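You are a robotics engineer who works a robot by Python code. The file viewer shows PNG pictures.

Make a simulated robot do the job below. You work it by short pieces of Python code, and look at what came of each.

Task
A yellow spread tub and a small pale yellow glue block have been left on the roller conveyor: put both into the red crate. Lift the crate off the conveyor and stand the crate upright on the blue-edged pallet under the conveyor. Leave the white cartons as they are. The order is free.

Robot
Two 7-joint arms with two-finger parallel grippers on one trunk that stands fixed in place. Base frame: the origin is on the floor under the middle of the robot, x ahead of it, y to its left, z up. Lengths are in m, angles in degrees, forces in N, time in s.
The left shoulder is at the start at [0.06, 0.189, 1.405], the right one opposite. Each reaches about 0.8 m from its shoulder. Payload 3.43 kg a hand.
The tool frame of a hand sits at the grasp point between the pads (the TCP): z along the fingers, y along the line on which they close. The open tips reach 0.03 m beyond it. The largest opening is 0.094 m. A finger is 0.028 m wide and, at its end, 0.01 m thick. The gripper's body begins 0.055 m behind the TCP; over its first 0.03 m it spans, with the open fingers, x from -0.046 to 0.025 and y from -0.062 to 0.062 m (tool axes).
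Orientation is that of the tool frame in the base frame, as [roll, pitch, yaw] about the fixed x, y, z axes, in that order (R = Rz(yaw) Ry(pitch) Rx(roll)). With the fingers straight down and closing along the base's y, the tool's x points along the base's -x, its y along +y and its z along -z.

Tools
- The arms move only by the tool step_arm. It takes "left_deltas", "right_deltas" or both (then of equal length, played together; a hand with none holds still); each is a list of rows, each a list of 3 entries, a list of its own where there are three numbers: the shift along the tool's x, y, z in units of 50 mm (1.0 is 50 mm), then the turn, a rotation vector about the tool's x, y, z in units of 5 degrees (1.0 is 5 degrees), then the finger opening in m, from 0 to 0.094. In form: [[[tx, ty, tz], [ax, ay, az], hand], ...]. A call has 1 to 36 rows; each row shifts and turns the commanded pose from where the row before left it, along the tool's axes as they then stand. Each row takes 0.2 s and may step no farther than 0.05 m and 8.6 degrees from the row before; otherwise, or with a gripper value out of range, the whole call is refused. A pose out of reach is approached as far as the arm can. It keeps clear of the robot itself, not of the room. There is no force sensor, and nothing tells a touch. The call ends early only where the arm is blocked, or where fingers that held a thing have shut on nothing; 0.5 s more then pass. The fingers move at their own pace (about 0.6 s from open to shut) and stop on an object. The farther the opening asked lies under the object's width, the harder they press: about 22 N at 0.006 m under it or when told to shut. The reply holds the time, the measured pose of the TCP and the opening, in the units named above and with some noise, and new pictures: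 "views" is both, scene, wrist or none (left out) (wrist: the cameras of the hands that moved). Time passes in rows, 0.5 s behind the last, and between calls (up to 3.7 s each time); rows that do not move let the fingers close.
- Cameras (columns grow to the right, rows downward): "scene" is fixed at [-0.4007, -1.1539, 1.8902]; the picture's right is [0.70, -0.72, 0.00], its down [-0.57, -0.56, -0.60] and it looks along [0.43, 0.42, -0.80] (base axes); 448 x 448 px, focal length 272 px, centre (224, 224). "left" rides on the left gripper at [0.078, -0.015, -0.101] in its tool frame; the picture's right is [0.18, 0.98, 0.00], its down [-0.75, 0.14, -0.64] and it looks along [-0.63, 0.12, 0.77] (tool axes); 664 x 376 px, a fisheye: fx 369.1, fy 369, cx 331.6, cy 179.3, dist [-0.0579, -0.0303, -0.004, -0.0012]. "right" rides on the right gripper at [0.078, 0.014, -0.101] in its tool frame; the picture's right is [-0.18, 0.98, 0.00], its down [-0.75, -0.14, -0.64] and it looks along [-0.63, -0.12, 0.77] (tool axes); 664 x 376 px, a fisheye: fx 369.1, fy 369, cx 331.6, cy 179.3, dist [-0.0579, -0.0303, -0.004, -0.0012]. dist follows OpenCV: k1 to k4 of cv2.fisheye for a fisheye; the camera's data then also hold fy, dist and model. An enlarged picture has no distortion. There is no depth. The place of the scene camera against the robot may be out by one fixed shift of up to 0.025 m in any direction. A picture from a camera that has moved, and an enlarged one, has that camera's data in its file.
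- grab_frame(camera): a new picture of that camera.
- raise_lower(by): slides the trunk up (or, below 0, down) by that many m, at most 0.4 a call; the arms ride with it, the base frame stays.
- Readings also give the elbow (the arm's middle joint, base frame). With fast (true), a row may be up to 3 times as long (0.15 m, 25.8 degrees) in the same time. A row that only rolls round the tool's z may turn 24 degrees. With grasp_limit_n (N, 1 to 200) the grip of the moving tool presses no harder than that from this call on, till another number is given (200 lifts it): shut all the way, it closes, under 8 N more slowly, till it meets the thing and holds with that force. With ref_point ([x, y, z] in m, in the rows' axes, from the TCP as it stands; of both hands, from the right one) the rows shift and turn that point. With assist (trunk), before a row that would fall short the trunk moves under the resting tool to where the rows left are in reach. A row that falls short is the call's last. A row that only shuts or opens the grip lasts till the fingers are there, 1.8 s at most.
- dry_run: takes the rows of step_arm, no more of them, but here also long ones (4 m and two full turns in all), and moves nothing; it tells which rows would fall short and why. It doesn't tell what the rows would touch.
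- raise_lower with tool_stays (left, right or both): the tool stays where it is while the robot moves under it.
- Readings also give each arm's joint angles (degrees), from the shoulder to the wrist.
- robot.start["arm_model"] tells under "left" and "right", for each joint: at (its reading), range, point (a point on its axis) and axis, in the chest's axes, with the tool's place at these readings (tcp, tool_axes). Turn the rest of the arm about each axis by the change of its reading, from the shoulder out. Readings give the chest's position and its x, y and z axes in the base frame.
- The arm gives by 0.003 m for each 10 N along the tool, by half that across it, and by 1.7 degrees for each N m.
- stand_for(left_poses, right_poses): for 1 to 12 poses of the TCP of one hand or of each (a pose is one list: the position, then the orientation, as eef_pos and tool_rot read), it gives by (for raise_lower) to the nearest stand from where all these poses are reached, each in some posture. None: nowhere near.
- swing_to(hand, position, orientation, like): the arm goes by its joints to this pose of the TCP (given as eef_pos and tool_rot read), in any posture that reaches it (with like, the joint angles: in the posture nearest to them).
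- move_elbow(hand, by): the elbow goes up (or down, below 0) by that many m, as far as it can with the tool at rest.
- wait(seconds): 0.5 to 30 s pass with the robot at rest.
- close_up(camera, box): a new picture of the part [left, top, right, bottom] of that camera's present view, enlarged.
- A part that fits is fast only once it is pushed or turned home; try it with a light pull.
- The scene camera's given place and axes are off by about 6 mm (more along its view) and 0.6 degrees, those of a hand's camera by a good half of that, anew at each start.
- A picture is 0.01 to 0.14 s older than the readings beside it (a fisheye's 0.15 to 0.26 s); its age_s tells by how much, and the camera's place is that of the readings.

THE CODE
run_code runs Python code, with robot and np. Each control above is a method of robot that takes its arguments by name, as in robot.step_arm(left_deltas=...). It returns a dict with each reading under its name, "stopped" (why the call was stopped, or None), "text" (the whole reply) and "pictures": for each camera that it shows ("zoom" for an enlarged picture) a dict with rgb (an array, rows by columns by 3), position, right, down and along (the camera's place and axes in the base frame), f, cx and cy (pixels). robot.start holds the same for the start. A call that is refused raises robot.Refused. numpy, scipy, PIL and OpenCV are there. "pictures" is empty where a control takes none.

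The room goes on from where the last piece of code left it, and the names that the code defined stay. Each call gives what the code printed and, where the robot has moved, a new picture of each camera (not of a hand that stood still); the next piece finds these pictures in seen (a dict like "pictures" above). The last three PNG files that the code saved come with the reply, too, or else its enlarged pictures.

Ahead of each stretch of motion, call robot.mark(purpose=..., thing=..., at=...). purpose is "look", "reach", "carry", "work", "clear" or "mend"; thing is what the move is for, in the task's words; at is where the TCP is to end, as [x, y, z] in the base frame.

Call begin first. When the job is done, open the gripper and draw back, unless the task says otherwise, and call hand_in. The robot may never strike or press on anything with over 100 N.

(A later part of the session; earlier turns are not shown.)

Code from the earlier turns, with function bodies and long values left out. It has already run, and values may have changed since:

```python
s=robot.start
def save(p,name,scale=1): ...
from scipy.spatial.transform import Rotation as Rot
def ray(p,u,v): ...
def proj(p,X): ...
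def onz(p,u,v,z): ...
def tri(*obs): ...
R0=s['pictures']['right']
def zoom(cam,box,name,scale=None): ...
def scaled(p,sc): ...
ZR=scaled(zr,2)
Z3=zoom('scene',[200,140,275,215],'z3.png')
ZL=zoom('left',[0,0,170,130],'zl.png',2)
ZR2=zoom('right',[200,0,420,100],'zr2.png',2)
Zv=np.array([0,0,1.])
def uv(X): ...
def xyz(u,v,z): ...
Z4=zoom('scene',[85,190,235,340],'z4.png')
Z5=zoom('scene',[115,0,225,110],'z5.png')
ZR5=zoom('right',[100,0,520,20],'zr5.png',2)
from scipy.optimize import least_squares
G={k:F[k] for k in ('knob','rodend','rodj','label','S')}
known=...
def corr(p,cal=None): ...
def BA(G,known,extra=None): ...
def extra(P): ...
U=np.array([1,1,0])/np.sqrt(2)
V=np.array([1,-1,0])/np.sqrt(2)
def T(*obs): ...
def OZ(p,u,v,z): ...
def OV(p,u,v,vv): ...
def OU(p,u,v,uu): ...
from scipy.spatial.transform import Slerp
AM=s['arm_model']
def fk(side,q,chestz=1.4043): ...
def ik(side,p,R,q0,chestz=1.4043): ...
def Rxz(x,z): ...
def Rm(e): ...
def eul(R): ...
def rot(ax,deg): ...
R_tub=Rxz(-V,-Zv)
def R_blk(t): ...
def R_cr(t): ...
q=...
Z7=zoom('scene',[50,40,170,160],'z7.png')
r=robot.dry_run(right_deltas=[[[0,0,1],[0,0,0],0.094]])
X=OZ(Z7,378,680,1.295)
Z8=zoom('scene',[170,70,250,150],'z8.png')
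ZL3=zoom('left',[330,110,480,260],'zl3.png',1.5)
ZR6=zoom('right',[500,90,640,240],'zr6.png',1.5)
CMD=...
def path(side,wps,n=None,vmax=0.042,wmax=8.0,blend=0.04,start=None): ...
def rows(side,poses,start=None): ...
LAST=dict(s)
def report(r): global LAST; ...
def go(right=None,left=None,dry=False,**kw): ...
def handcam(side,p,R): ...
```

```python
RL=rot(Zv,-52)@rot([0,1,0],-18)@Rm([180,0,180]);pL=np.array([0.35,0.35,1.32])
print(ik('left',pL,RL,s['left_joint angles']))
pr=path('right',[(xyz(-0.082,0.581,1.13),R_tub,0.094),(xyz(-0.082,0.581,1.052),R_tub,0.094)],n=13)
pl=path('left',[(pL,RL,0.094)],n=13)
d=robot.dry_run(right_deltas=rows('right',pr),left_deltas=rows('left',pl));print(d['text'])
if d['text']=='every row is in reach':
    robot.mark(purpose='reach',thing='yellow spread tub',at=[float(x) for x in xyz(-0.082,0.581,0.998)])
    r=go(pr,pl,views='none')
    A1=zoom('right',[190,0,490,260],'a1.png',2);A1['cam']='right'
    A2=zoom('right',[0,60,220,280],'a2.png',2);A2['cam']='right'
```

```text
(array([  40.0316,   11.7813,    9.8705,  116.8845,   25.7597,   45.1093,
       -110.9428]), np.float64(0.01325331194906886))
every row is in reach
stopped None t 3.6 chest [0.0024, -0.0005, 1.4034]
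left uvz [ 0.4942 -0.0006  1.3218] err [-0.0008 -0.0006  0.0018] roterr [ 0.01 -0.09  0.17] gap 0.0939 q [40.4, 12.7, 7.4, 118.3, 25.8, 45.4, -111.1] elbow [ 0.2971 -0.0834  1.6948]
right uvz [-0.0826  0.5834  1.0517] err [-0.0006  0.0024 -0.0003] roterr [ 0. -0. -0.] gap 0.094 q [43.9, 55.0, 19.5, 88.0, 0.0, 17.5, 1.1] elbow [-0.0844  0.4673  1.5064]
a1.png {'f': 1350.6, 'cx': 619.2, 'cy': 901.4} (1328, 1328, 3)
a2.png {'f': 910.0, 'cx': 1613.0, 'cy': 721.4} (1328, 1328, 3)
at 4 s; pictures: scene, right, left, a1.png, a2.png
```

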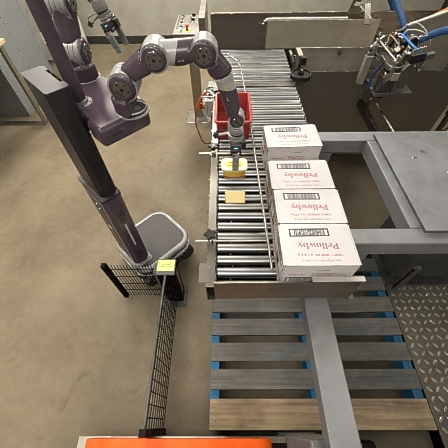

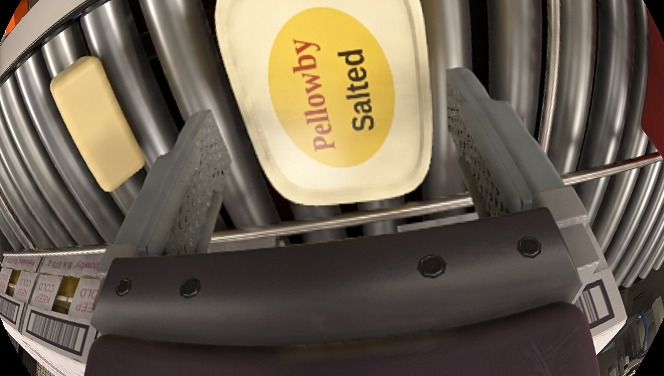

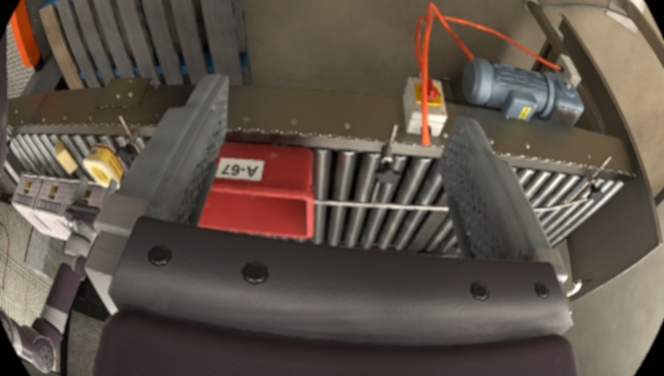

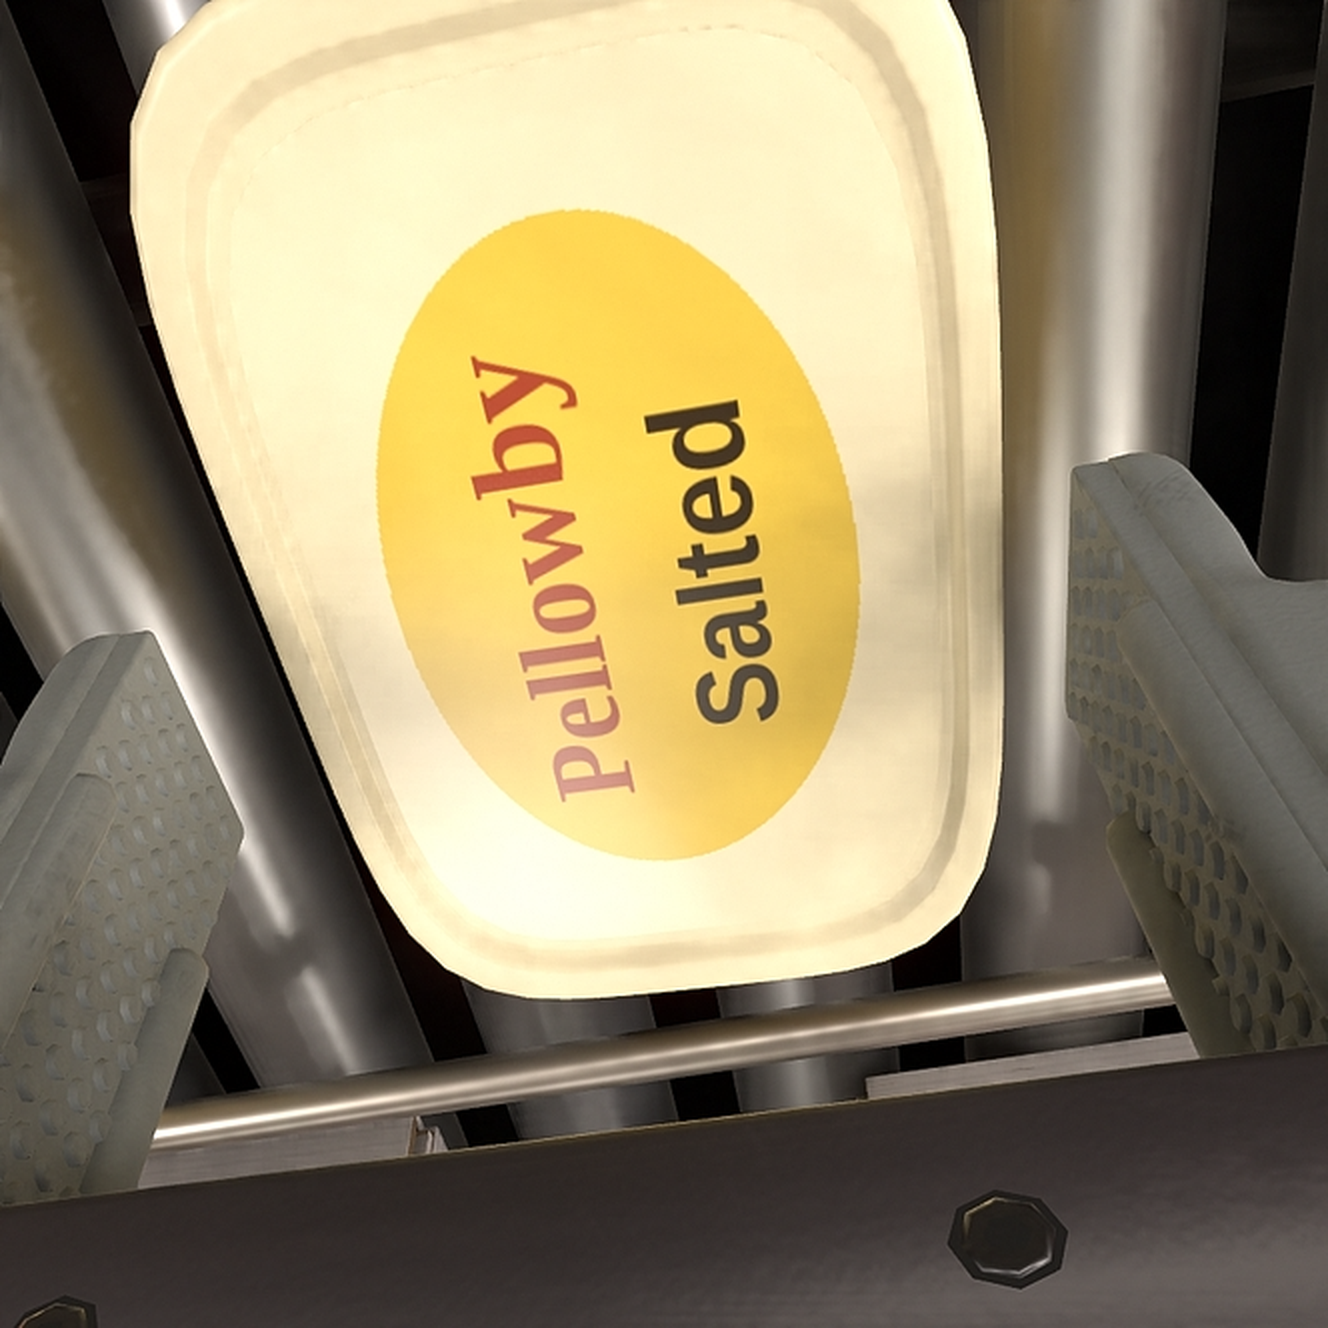

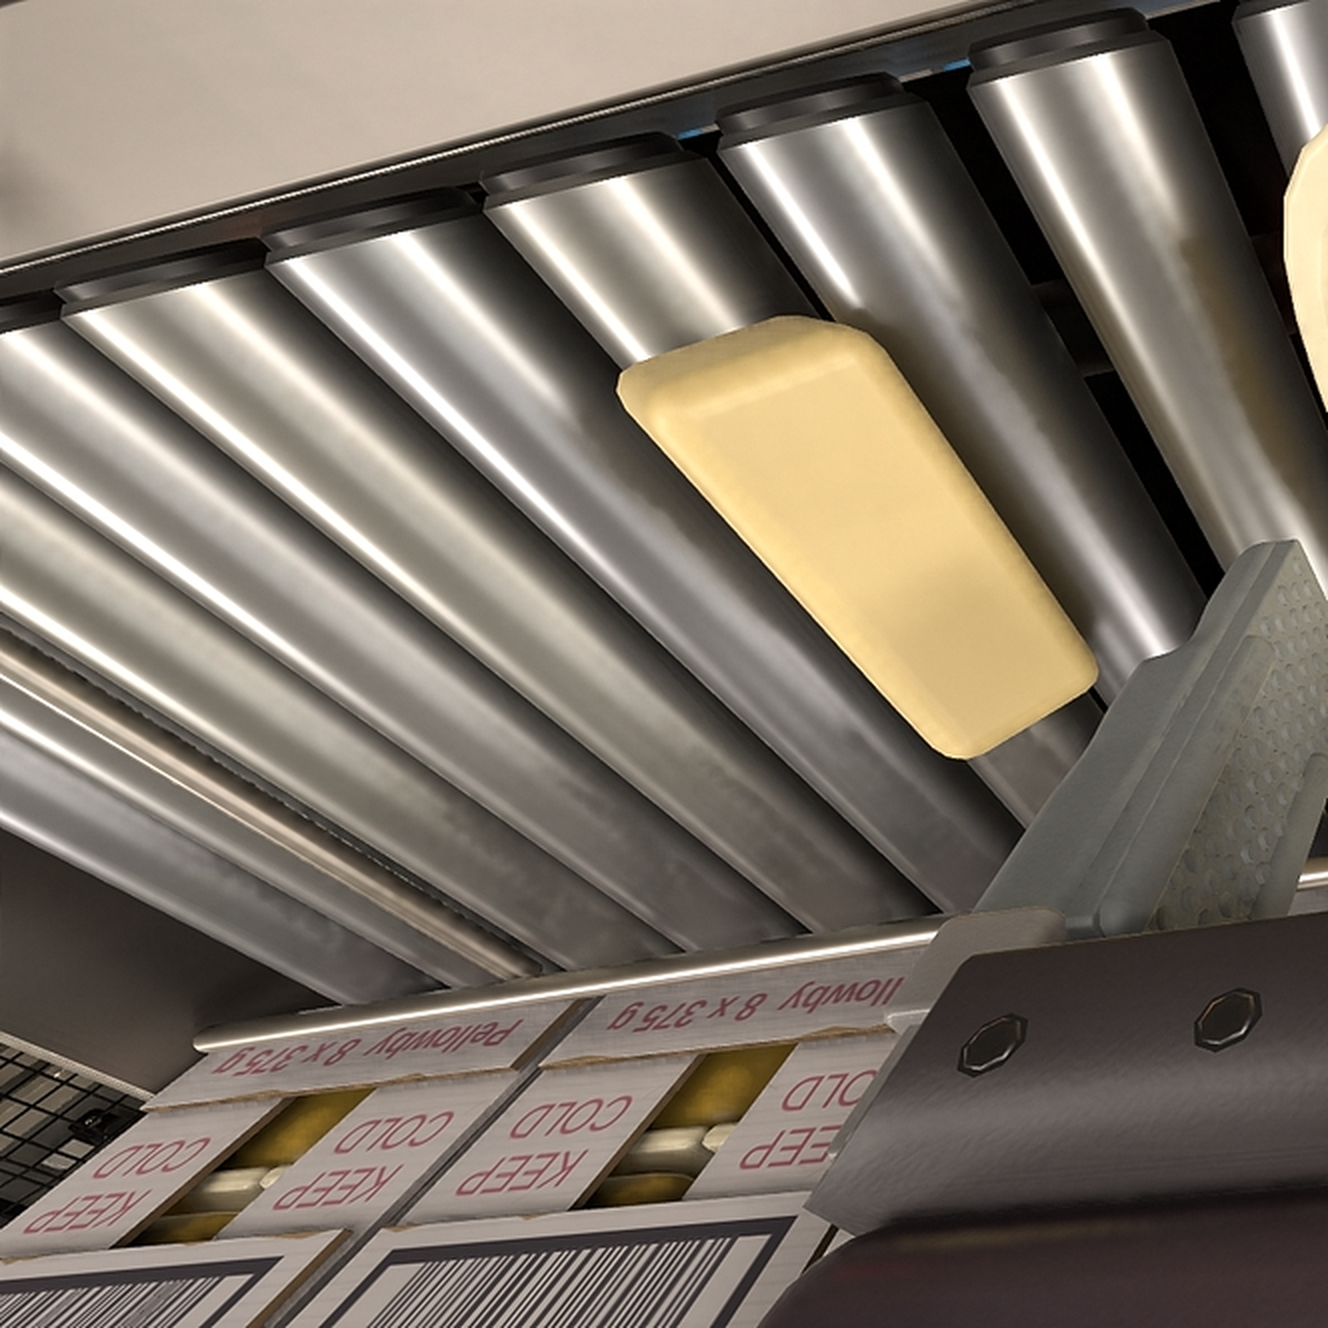

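```python
pt=np.array(LAST['right_eef_pos']);Rt=Rm(LAST['right_tool_rot'])
print('cam rel',Rt.T@(A1['position']-pt),Rt.T@(A2['position']-pt))
for u,v in [(152,632),(243,835),(1073,468),(1068,714)]: print('tip',OZ(A1,u,v,pt[2]-0.03)-uv(pt))
print('S',T((A1,737,693),(ZR,957,858)),T((A1,737,693),(Z3,451,269)))
G['S']=G['S']+[(A1,737,693)]
G['dtop']=[(A1,738,408),(ZR2,291,824),(Z3,362,261)]
G['dtop']=[(A1,646,428),(ZR2,256,797),(Z3,362,281)]
G['Pbase']=[(A1,560,786),(ZR2,103,895),(Z3,474,293)]
for k in ('dtop','Pbase'): print(k,T(*G[k]))
tips={'t1':(152,632,-1),'t2':(243,835,-1),'t3':(1073,468,1),'t4':(1068,714,1)}
kn=known+[(A1,u,v,pt+Rt@[sx*0.0125,sy*0.047,0.03]) for u,v,sx,sy in [(152,632,1,-1),(243,835,-1,-1),(1073,468,1,1),(1068,714,-1,1)]]
P=BA(G,kn,extra)
for k in ('S','label','knob','s2a','s5a','hndl1'): print(k,uv(P[k]))
for u,v in [(152,632),(243,835),(1073,468),(1068,714)]: print('tip',OZ(A1,u,v,pt[2]-0.03)-uv(pt))
zl=P['S'][2]
for u,v in [(165,310),(250,575),(325,790),(999,260),(1002,500),(1003,720),(770,986)]: print('lid',OZ(A1,u,v,zl)-uv(pt))
print(uv(pt))
```

```text
cam rel [ 0.0779  0.0148 -0.1005] [ 0.0779  0.0148 -0.1005]
tip [-0.0499 -0.0128 -0.03  ]
tip [-0.0503  0.0152 -0.03  ]
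tip [ 0.0473 -0.0128 -0.03  ]
tip [ 0.0474  0.0163 -0.03  ]
S (array([-0.0706,  0.5697,  1.0548]), [0.0002, 0.0002]) (array([-0.0716,  0.5982,  1.0085]), [0.0001, 0.0001])
dtop (array([-0.0763,  0.5632,  1.0076]), [0.0009, 0.001, 0.0012])
Pbase (array([-0.0947,  0.6044,  1.014 ]), [0.0006, 0.002, 0.0025])
cost 47.670350896354805 max 5.129752585917117
scene [ 0.0047 -0.0018  0.0025] [-0.4158 -0.752  -0.168 ]
right [0.0018 0.0016 0.007 ] [-0.3155 -0.615  -0.0137]
left [-0.0033 -0.0017  0.005 ] [-0.2911 -0.5595 -0.1402]
S [-0.071   0.5993  1.0051]
label [-0.0827  0.5818  1.0052]
knob [0.0522 0.4787 1.0149]
s2a [-0.1231  0.4527  0.141 ]
s5a [-0.5519  0.4488  0.1432]
hndl1 [0.1766 0.5238 1.0232]
tip [-0.0472 -0.013  -0.03  ]
tip [-0.0477  0.0142 -0.03  ]
tip [ 0.0471 -0.013  -0.03  ]
tip [ 0.0471  0.0152 -0.03  ]
lid [-0.0391 -0.0393 -0.0466]
lid [-0.0413 -0.01   -0.0466]
lid [-0.0428  0.0205 -0.0466]
lid [ 0.0437 -0.0281 -0.0466]
lid [ 0.0437 -0.0029 -0.0466]
lid [ 0.0434  0.026  -0.0466]
lid [ 0.0096  0.066  -0.0466]
[-0.0826  0.5834  1.0517]
at 4 s; pictures: none, as the robot has not moved
```

```python
pg=xyz(-0.0812,0.580,0.996)
pr=path('right',[(pg,R_tub,0.094)],n=4)+[(pg,R_tub,0.094),(pg,R_tub,0.0)]
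r=go(pr,grasp_limit_n=16,views='none')
A3=zoom('scene',[200,130,275,205],'a3.png')
```

```text
stopped None t 5.7 chest [0.002, -0.0007, 1.4034]
left uvz [ 0.4943 -0.0006  1.3218] err [-0.0007 -0.0006  0.0018] roterr [ 0.01 -0.09  0.17] gap 0.0939 q [40.4, 12.7, 7.4, 118.2, 25.8, 45.4, -111.0] elbow [ 0.2971 -0.0834  1.6948]
right uvz [-0.0814  0.5798  0.9963] err [-0.0002 -0.0002  0.0003] roterr [ 0.3 -0.2 -0.1] gap 0.0895 q [43.6, 63.7, 20.4, 81.7, -0.2, 14.3, 1.7] elbow [-0.0811  0.4786  1.4568]
a3.png {'f': 3254.4, 'cx': 286.8, 'cy': 1123.0} (896, 896, 3)
at 6 s; pictures: scene, right, a3.png
```

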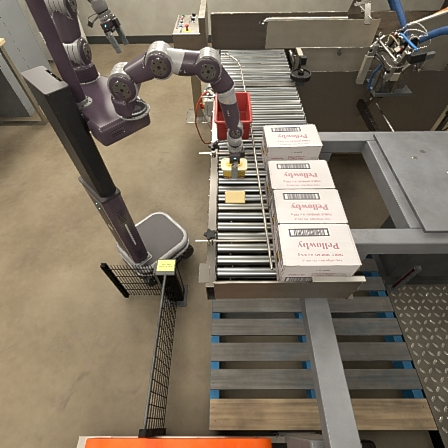

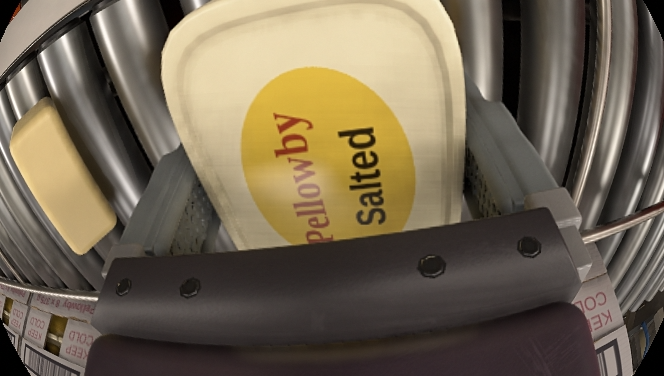

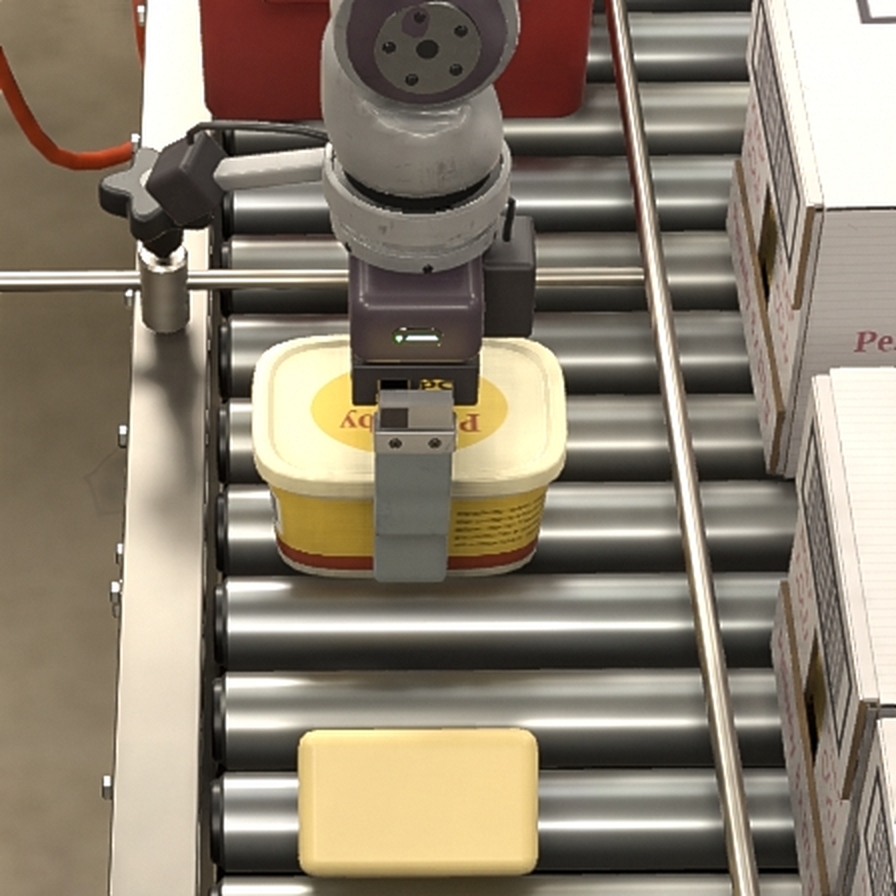

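```python
A4=zoom('right',[190,0,490,260],'a4.png',2);A4['cam']='right'
A5=zoom('right',[0,85,170,265],'a5.png',2);A5['cam']='right'
AL=zoom('left',[170,110,330,260],'al.png',1.5);AL['cam']='left'
```

```text
a4.png {'f': 1350.6, 'cx': 619.2, 'cy': 901.4} (1328, 1328, 3)
a5.png {'f': 1122.6, 'cx': 1860.8, 'cy': 692.0} (1328, 1328, 3)
al.png {'f': 2069.8500000000004, 'cx': 1005.0, 'cy': 461.25} (996, 996, 3)
at 6 s; pictures: a4.png, a5.png, al.png
```

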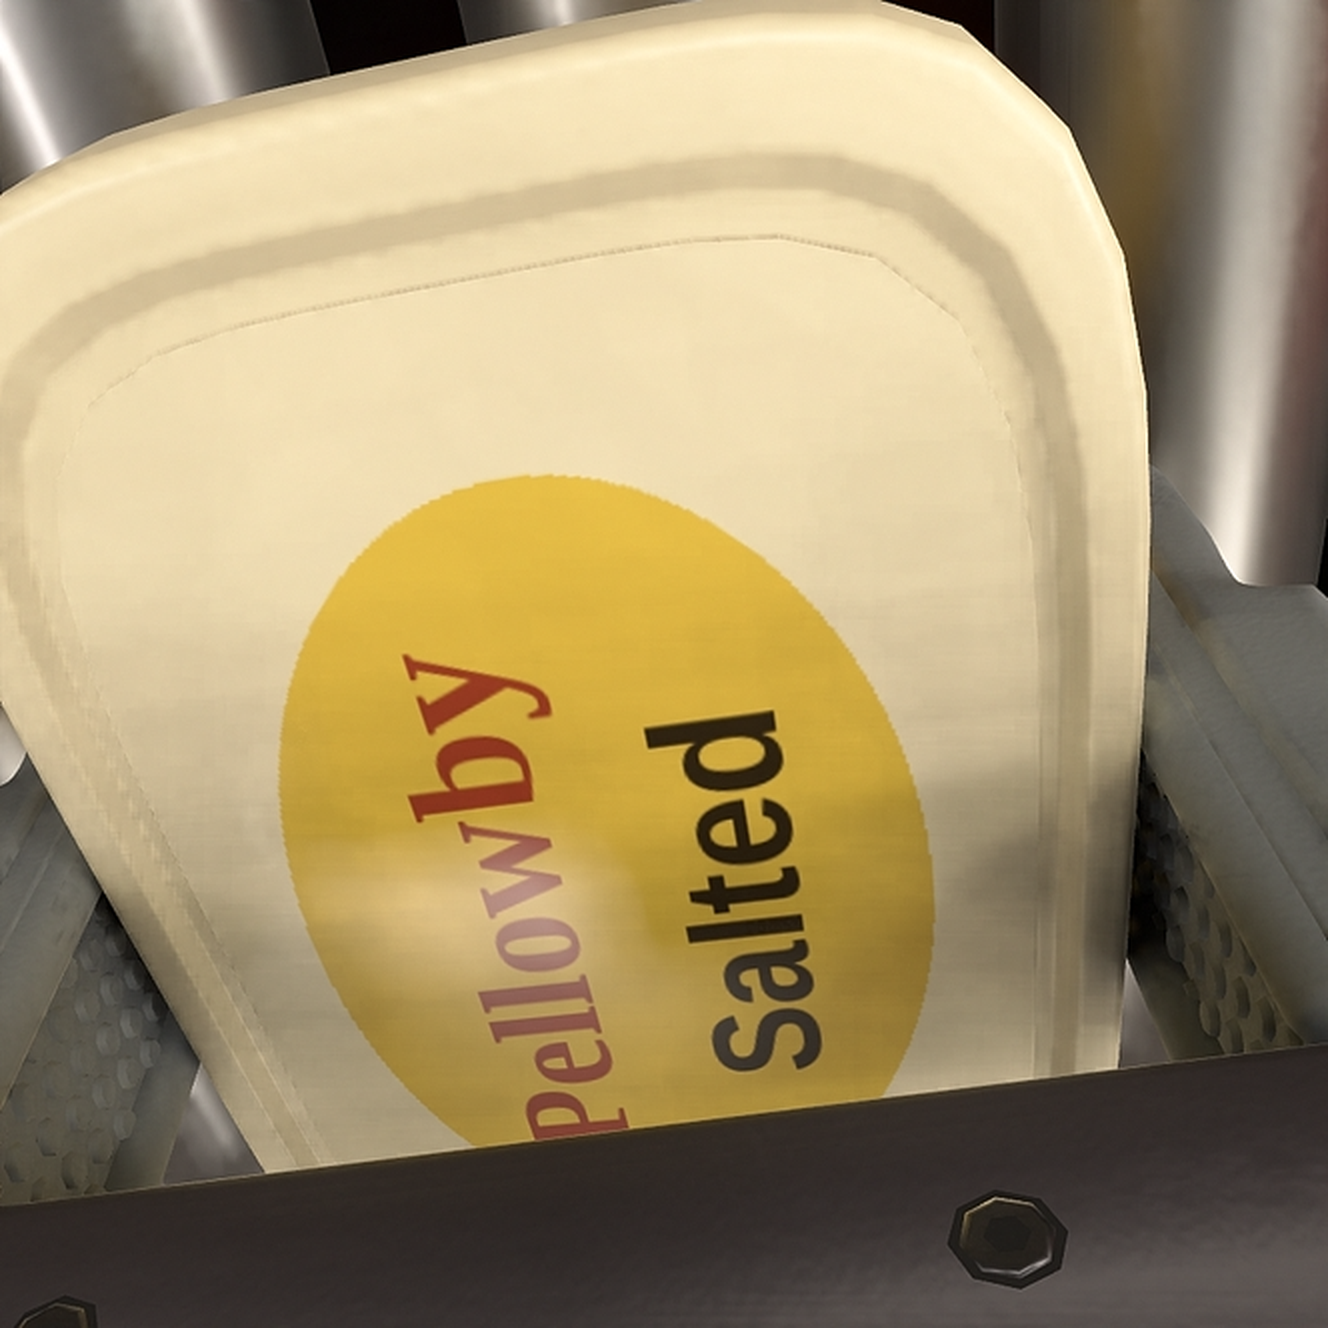

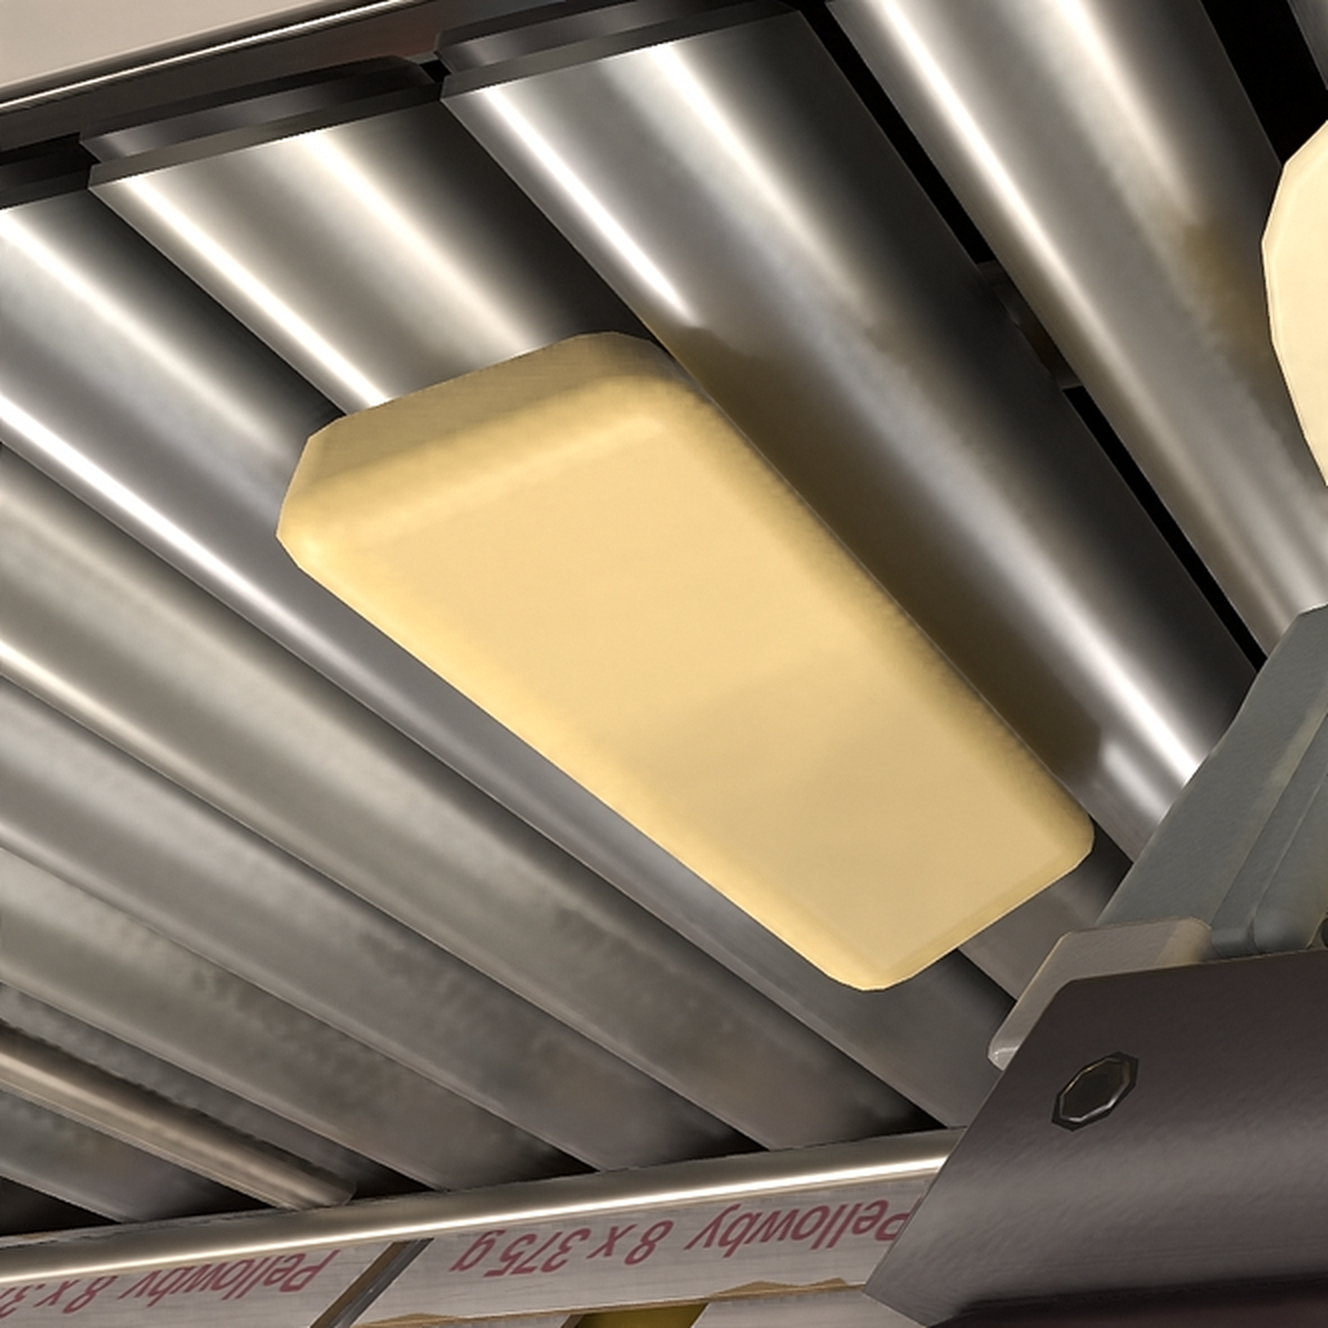

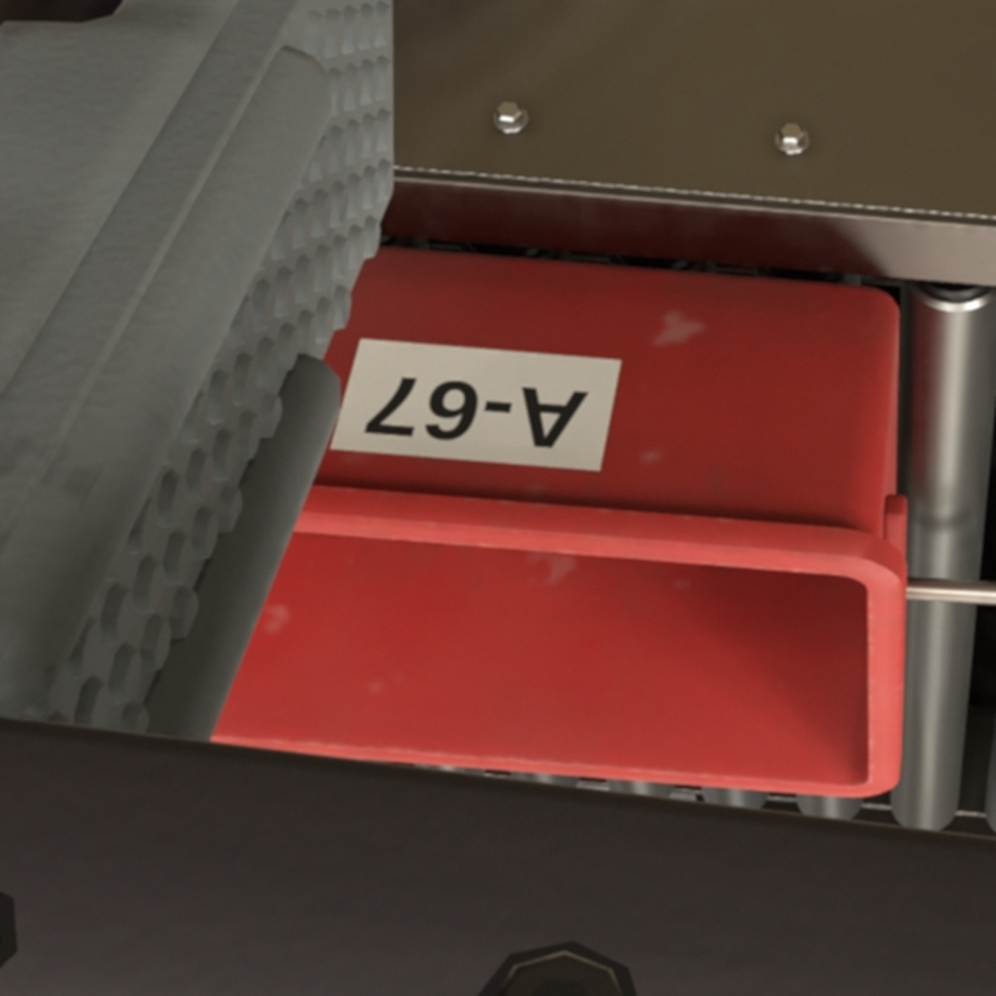

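```python
for a,b in [((737,693),(768,1040)),((646,428),(646,740)),((474,358),(404,657)),((738,402),(774,712))]:
    print(T((A1,*a),(A4,*b)))
for u,v in [(0,715),(110,905),(265,1170),(1150,520),(1135,850),(1120,1065)]: print('lid',OZ(A4,u,v,1.0075))
# tangent lines to the block in the u-z plane
def line(p,pts):
    q=corr(p);o=uv(np.array(q['position']));an=[]
    for u,v in pts:
        d=uv(ray(q,u,v)[1]);an.append(np.arctan2(d[2],d[0]))
    return o[[0,2]],float(np.mean(an)),np.degrees(np.ptp(an))
Ls=[line(Z3,[(330,609),(510,610)]),line(Z3,[(330,758),(510,757)]),
 line(ZR,[(305,200),(265,440)]),line(ZR,[(550,345),(492,575)]),
 line(A2,[(625,410),(935,748)]),line(A2,[(890,358),(1096,665)]),
 line(A5,[(300,571),(835,980)]),line(A5,[(705,398),(1085,810)]),
 line(ZL,[(330,535),(301,660)]),line(ZL,[(497,685),(458,790)])]
def sup(x,n):
    cu,cz,a,b,t=x;r=0.005
    e1=np.array([np.cos(t),np.sin(t)]);e2=np.array([-np.sin(t),np.cos(t)])
    return abs(n@e1)*(a/2-r)+abs(n@e2)*(b/2-r)+r
def rs(x):
    out=[]
    for o,an,_ in Ls:
        n=np.array([-np.sin(an),np.cos(an)]);out.append((abs((x[:2]-o)@n)-sup(x,n))*1000)
    return out
o=least_squares(rs,[-0.255,0.958,0.056,0.04,0.65]);print(o.x,np.degrees(o.x[4]),np.round(o.fun,1),[round(l[2],2) for l in Ls])
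BLK=o.x
print('ends scene',OZ(Z3,299,685,0.975),OZ(Z3,538.5,685,0.975))
print('ends A5',OU(A5,460,378,-0.255),OU(A5,980,930,-0.24),OU(A2,1030,727,-0.24),OU(A2,700,342,-0.255))
# roller beside the block
Lr=[line(ZR,[(728,265),(550,820)]),line(ZR,[(864,345),(660,880)]),line(A2,[(970,90),(1200,585)][:1]),line(A2,[(1170,45),(1300,400)]),line(A5,[(832,0),(1255,660)]),line(Z3,[(300,456),(600,456)])]
def rr(x): return [(abs((x[:2]-o)@np.array([-np.sin(an),np.cos(an)]))-x[2])*1000 for o,an,_ in Lr]
o=least_squares(rr,[-0.165,0.924,0.024]);print('roller',o.x,np.round(o.fun,1))
```

```text
(array([-0.0704,  0.6003,  1.0037]), [0.0006, 0.0006])
(array([-0.0758,  0.5668,  1.0008]), [0.0005, 0.0005])
(array([-0.0929,  0.5563,  0.9998]), [0.0002, 0.0002])
(array([-0.0654,  0.5653,  1.0022]), [0.0006, 0.0006])
lid [-0.1216  0.5514  1.0075]
lid [-0.1215  0.5703  1.0075]
lid [-0.1212  0.6057  1.0075]
lid [-0.0383  0.5517  1.0075]
lid [-0.038   0.5802  1.0075]
lid [-0.0382  0.6056  1.0075]
[-0.2548  0.9599  0.0561  0.0396  0.7378] 42.27011292997583 [-0.6  0.3 -0.5  0.9  0.9 -0.8 -0.2 -1.1 -0.2  1.2] [np.float64(0.04), np.float64(0.01), np.float64(0.07), np.float64(0.02), np.float64(0.11), np.float64(0.29), np.float64(0.04), np.float64(0.06), np.float64(0.01), np.float64(0.03)]
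ends scene [-0.2692  0.5369  0.975 ] [-0.2702  0.6272  0.975 ]
ends A5 [-0.255   0.5329  0.9586] [-0.24    0.627   0.9765] [-0.24    0.6282  0.9764] [-0.255   0.5339  0.9658]
roller [-0.1635  0.9614  0.0161] [ 8.2 -4.8 -2.3  1.5 -7.6  5. ]
at 6 s; pictures: none, as the robot has not moved
```

```python
pe=xyz(0.262,0.573,1.000)
pr=path('right',[(xyz(-0.0812,0.580,1.075),R_tub,0),(xyz(0.06,0.573,1.15),R_tub,0),(xyz(0.262,0.573,1.155),R_tub,0),(xyz(0.262,0.573,1.012),R_tub,0)],vmax=0.038,blend=0.035)
pr+=[(xyz(0.262,0.573,1.004),R_tub,0),(pe,R_tub,0)]
d=robot.dry_run(right_deltas=rows('right',pr));print(len(pr),d['text'])
if d['text']=='every row is in reach':
    robot.mark(purpose='carry',thing='yellow spread tub',at=[float(x) for x in pe])
    r=go(pr,views='none')
    B1=zoom('scene',[195,70,280,155],'b1.png');B1['cam']='scene'
    B2=zoom('right',[190,0,490,260],'b2.png',1);B2['cam']='right'
```

```text
20 every row is in reach
stopped None t 10.1 chest [0.0033, 0.0008, 1.4037]
left uvz [ 0.4956 -0.0005  1.3225] err [ 0.0006 -0.0005  0.0025] roterr [ 0.01 -0.09  0.17] gap 0.0939 q [40.6, 12.4, 7.5, 118.6, 25.9, 45.4, -111.3] elbow [ 0.2951 -0.082   1.6961]
right uvz [0.2613 0.5731 1.0032] err [-0.0007  0.0001  0.0032] roterr [ 0.  -0.2 -0.1] gap 0.0895 q [3.4, 86.0, 4.5, 45.7, -0.1, 43.9, 41.7] elbow [0.1162 0.4154 1.3788]
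b1.png {'f': 2871.6, 'cx': 305.6, 'cy': 1623.4} (896, 896, 3)
b2.png {'f': 675.3, 'cx': 309.6, 'cy': 450.7} (664, 664, 3)
at 10 s; pictures: scene, right, b1.png, b2.png
```

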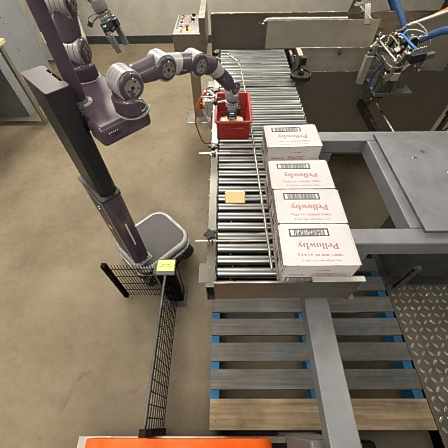

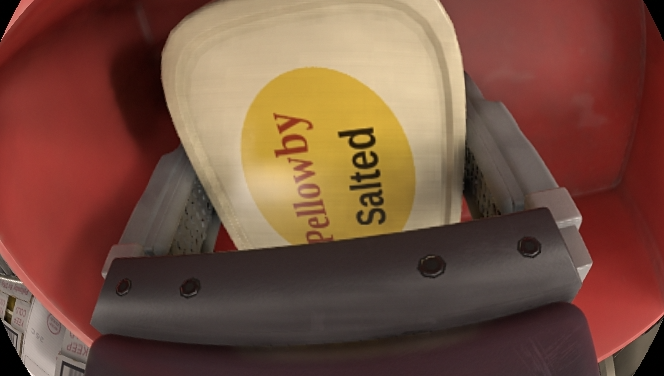

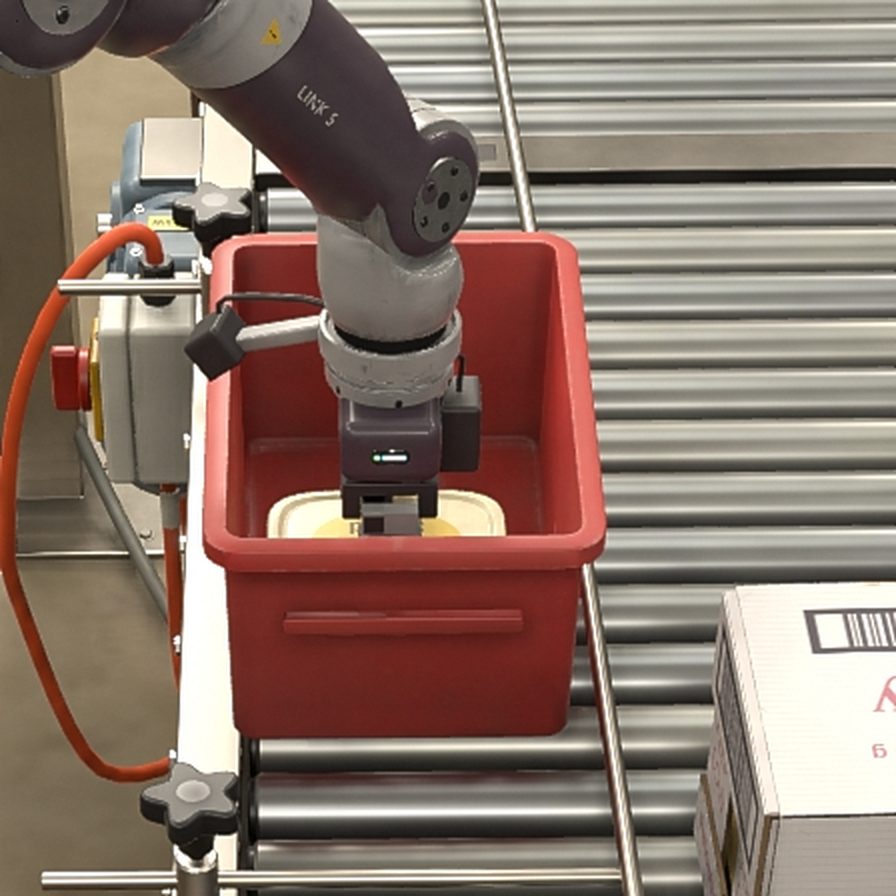

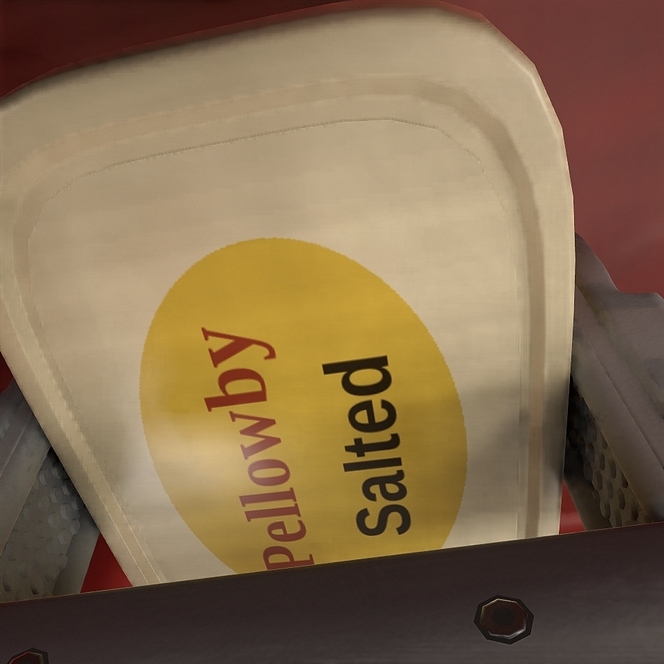

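```python
def R_b(t): return Rxz(-V,U*np.sin(np.radians(t))-Zv*np.cos(np.radians(t)))
robot.mark(purpose='clear',thing='yellow spread tub',at=[float(x) for x in xyz(0.262,0.573,1.06)])
r=go([(pe,R_tub,0.094),(pe+[0,0,0.02],R_tub,0.094),(pe+[0,0,0.06],R_tub,0.094)],views='none')
Rb=R_b(6);pb=xyz(-0.255,0.582,0.96)-Rb[:,2]*0.05
pr=path('right',[(xyz(0.262,0.573,1.145),R_tub,0.094),(xyz(0.06,0.578,1.14),R_tub,0.094),(pb-Rb[:,2]*0.07,Rb,0.094),(pb,Rb,0.094)],blend=0.035)
d=robot.dry_run(right_deltas=rows('right',pr));print(len(pr),d['text'])
if d['text']=='every row is in reach' and not r['stopped'] and r['right_finger_gap']>0.093:
    robot.mark(purpose='reach',thing='pale yellow glue block',at=[float(x) for x in xyz(-0.257,0.582,0.982)])
    r=go(pr,views='none')
    C1=zoom('right',[170,0,510,260],'c1.png',2);C1['cam']='right'
    C2=zoom('scene',[200,150,275,225],'c2.png');C2['cam']='scene'
    C3=zoom('left',[35,120,105,195],'c3.png',1.5);C3['cam']='left'
```

```text
stopped None t 12.0 chest [0.0029, 0.0011, 1.4037]
left uvz [ 0.4955 -0.0008  1.3225] err [ 0.0006 -0.0008  0.0025] roterr [ 0.01 -0.09  0.17] gap 0.0939 q [40.5, 12.4, 7.5, 118.6, 25.9, 45.4, -111.3] elbow [ 0.2968 -0.0812  1.6982]
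right uvz [0.2604 0.5733 1.0583] err [-0.0016  0.0003 -0.0017] roterr [ 0.  -0.2 -0.1] gap 0.0939 q [3.5, 74.6, 6.8, 54.6, -0.1, 44.1, 41.6] elbow [0.1208 0.418  1.434 ]
19 every row is in reach
stopped None t 16.8 chest [0.0002, -0.0012, 1.4041]
left uvz [0.4944 0.0006 1.3226] err [-0.0006  0.0006  0.0026] roterr [-0.09 -0.11  0.17] gap 0.0939 q [40.4, 11.6, 9.4, 117.2, 25.7, 45.6, -111.0] elbow [ 0.2976 -0.0795  1.6976]
right uvz [-0.2604  0.5805  1.0102] err [-0.0002 -0.0015  0.0005] roterr [ 0.2 -0.1 -0.1] gap 0.0939 q [70.2, 66.8, 17.1, 72.8, 11.8, 26.4, -35.9] elbow [-0.2224  0.4528  1.4515]
c1.png {'f': 1158.4, 'cx': 622.4, 'cy': 874.8} (1328, 1328, 3)
c2.png {'f': 3254.4, 'cx': 286.8, 'cy': 884.0} (896, 896, 3)
c3.png {'f': 2242.8, 'cx': 2638.05, 'cy': 693.1500000000001} (996, 996, 3)
at 17 s; pictures: scene, right, c1.png, c2.png, c3.png
```

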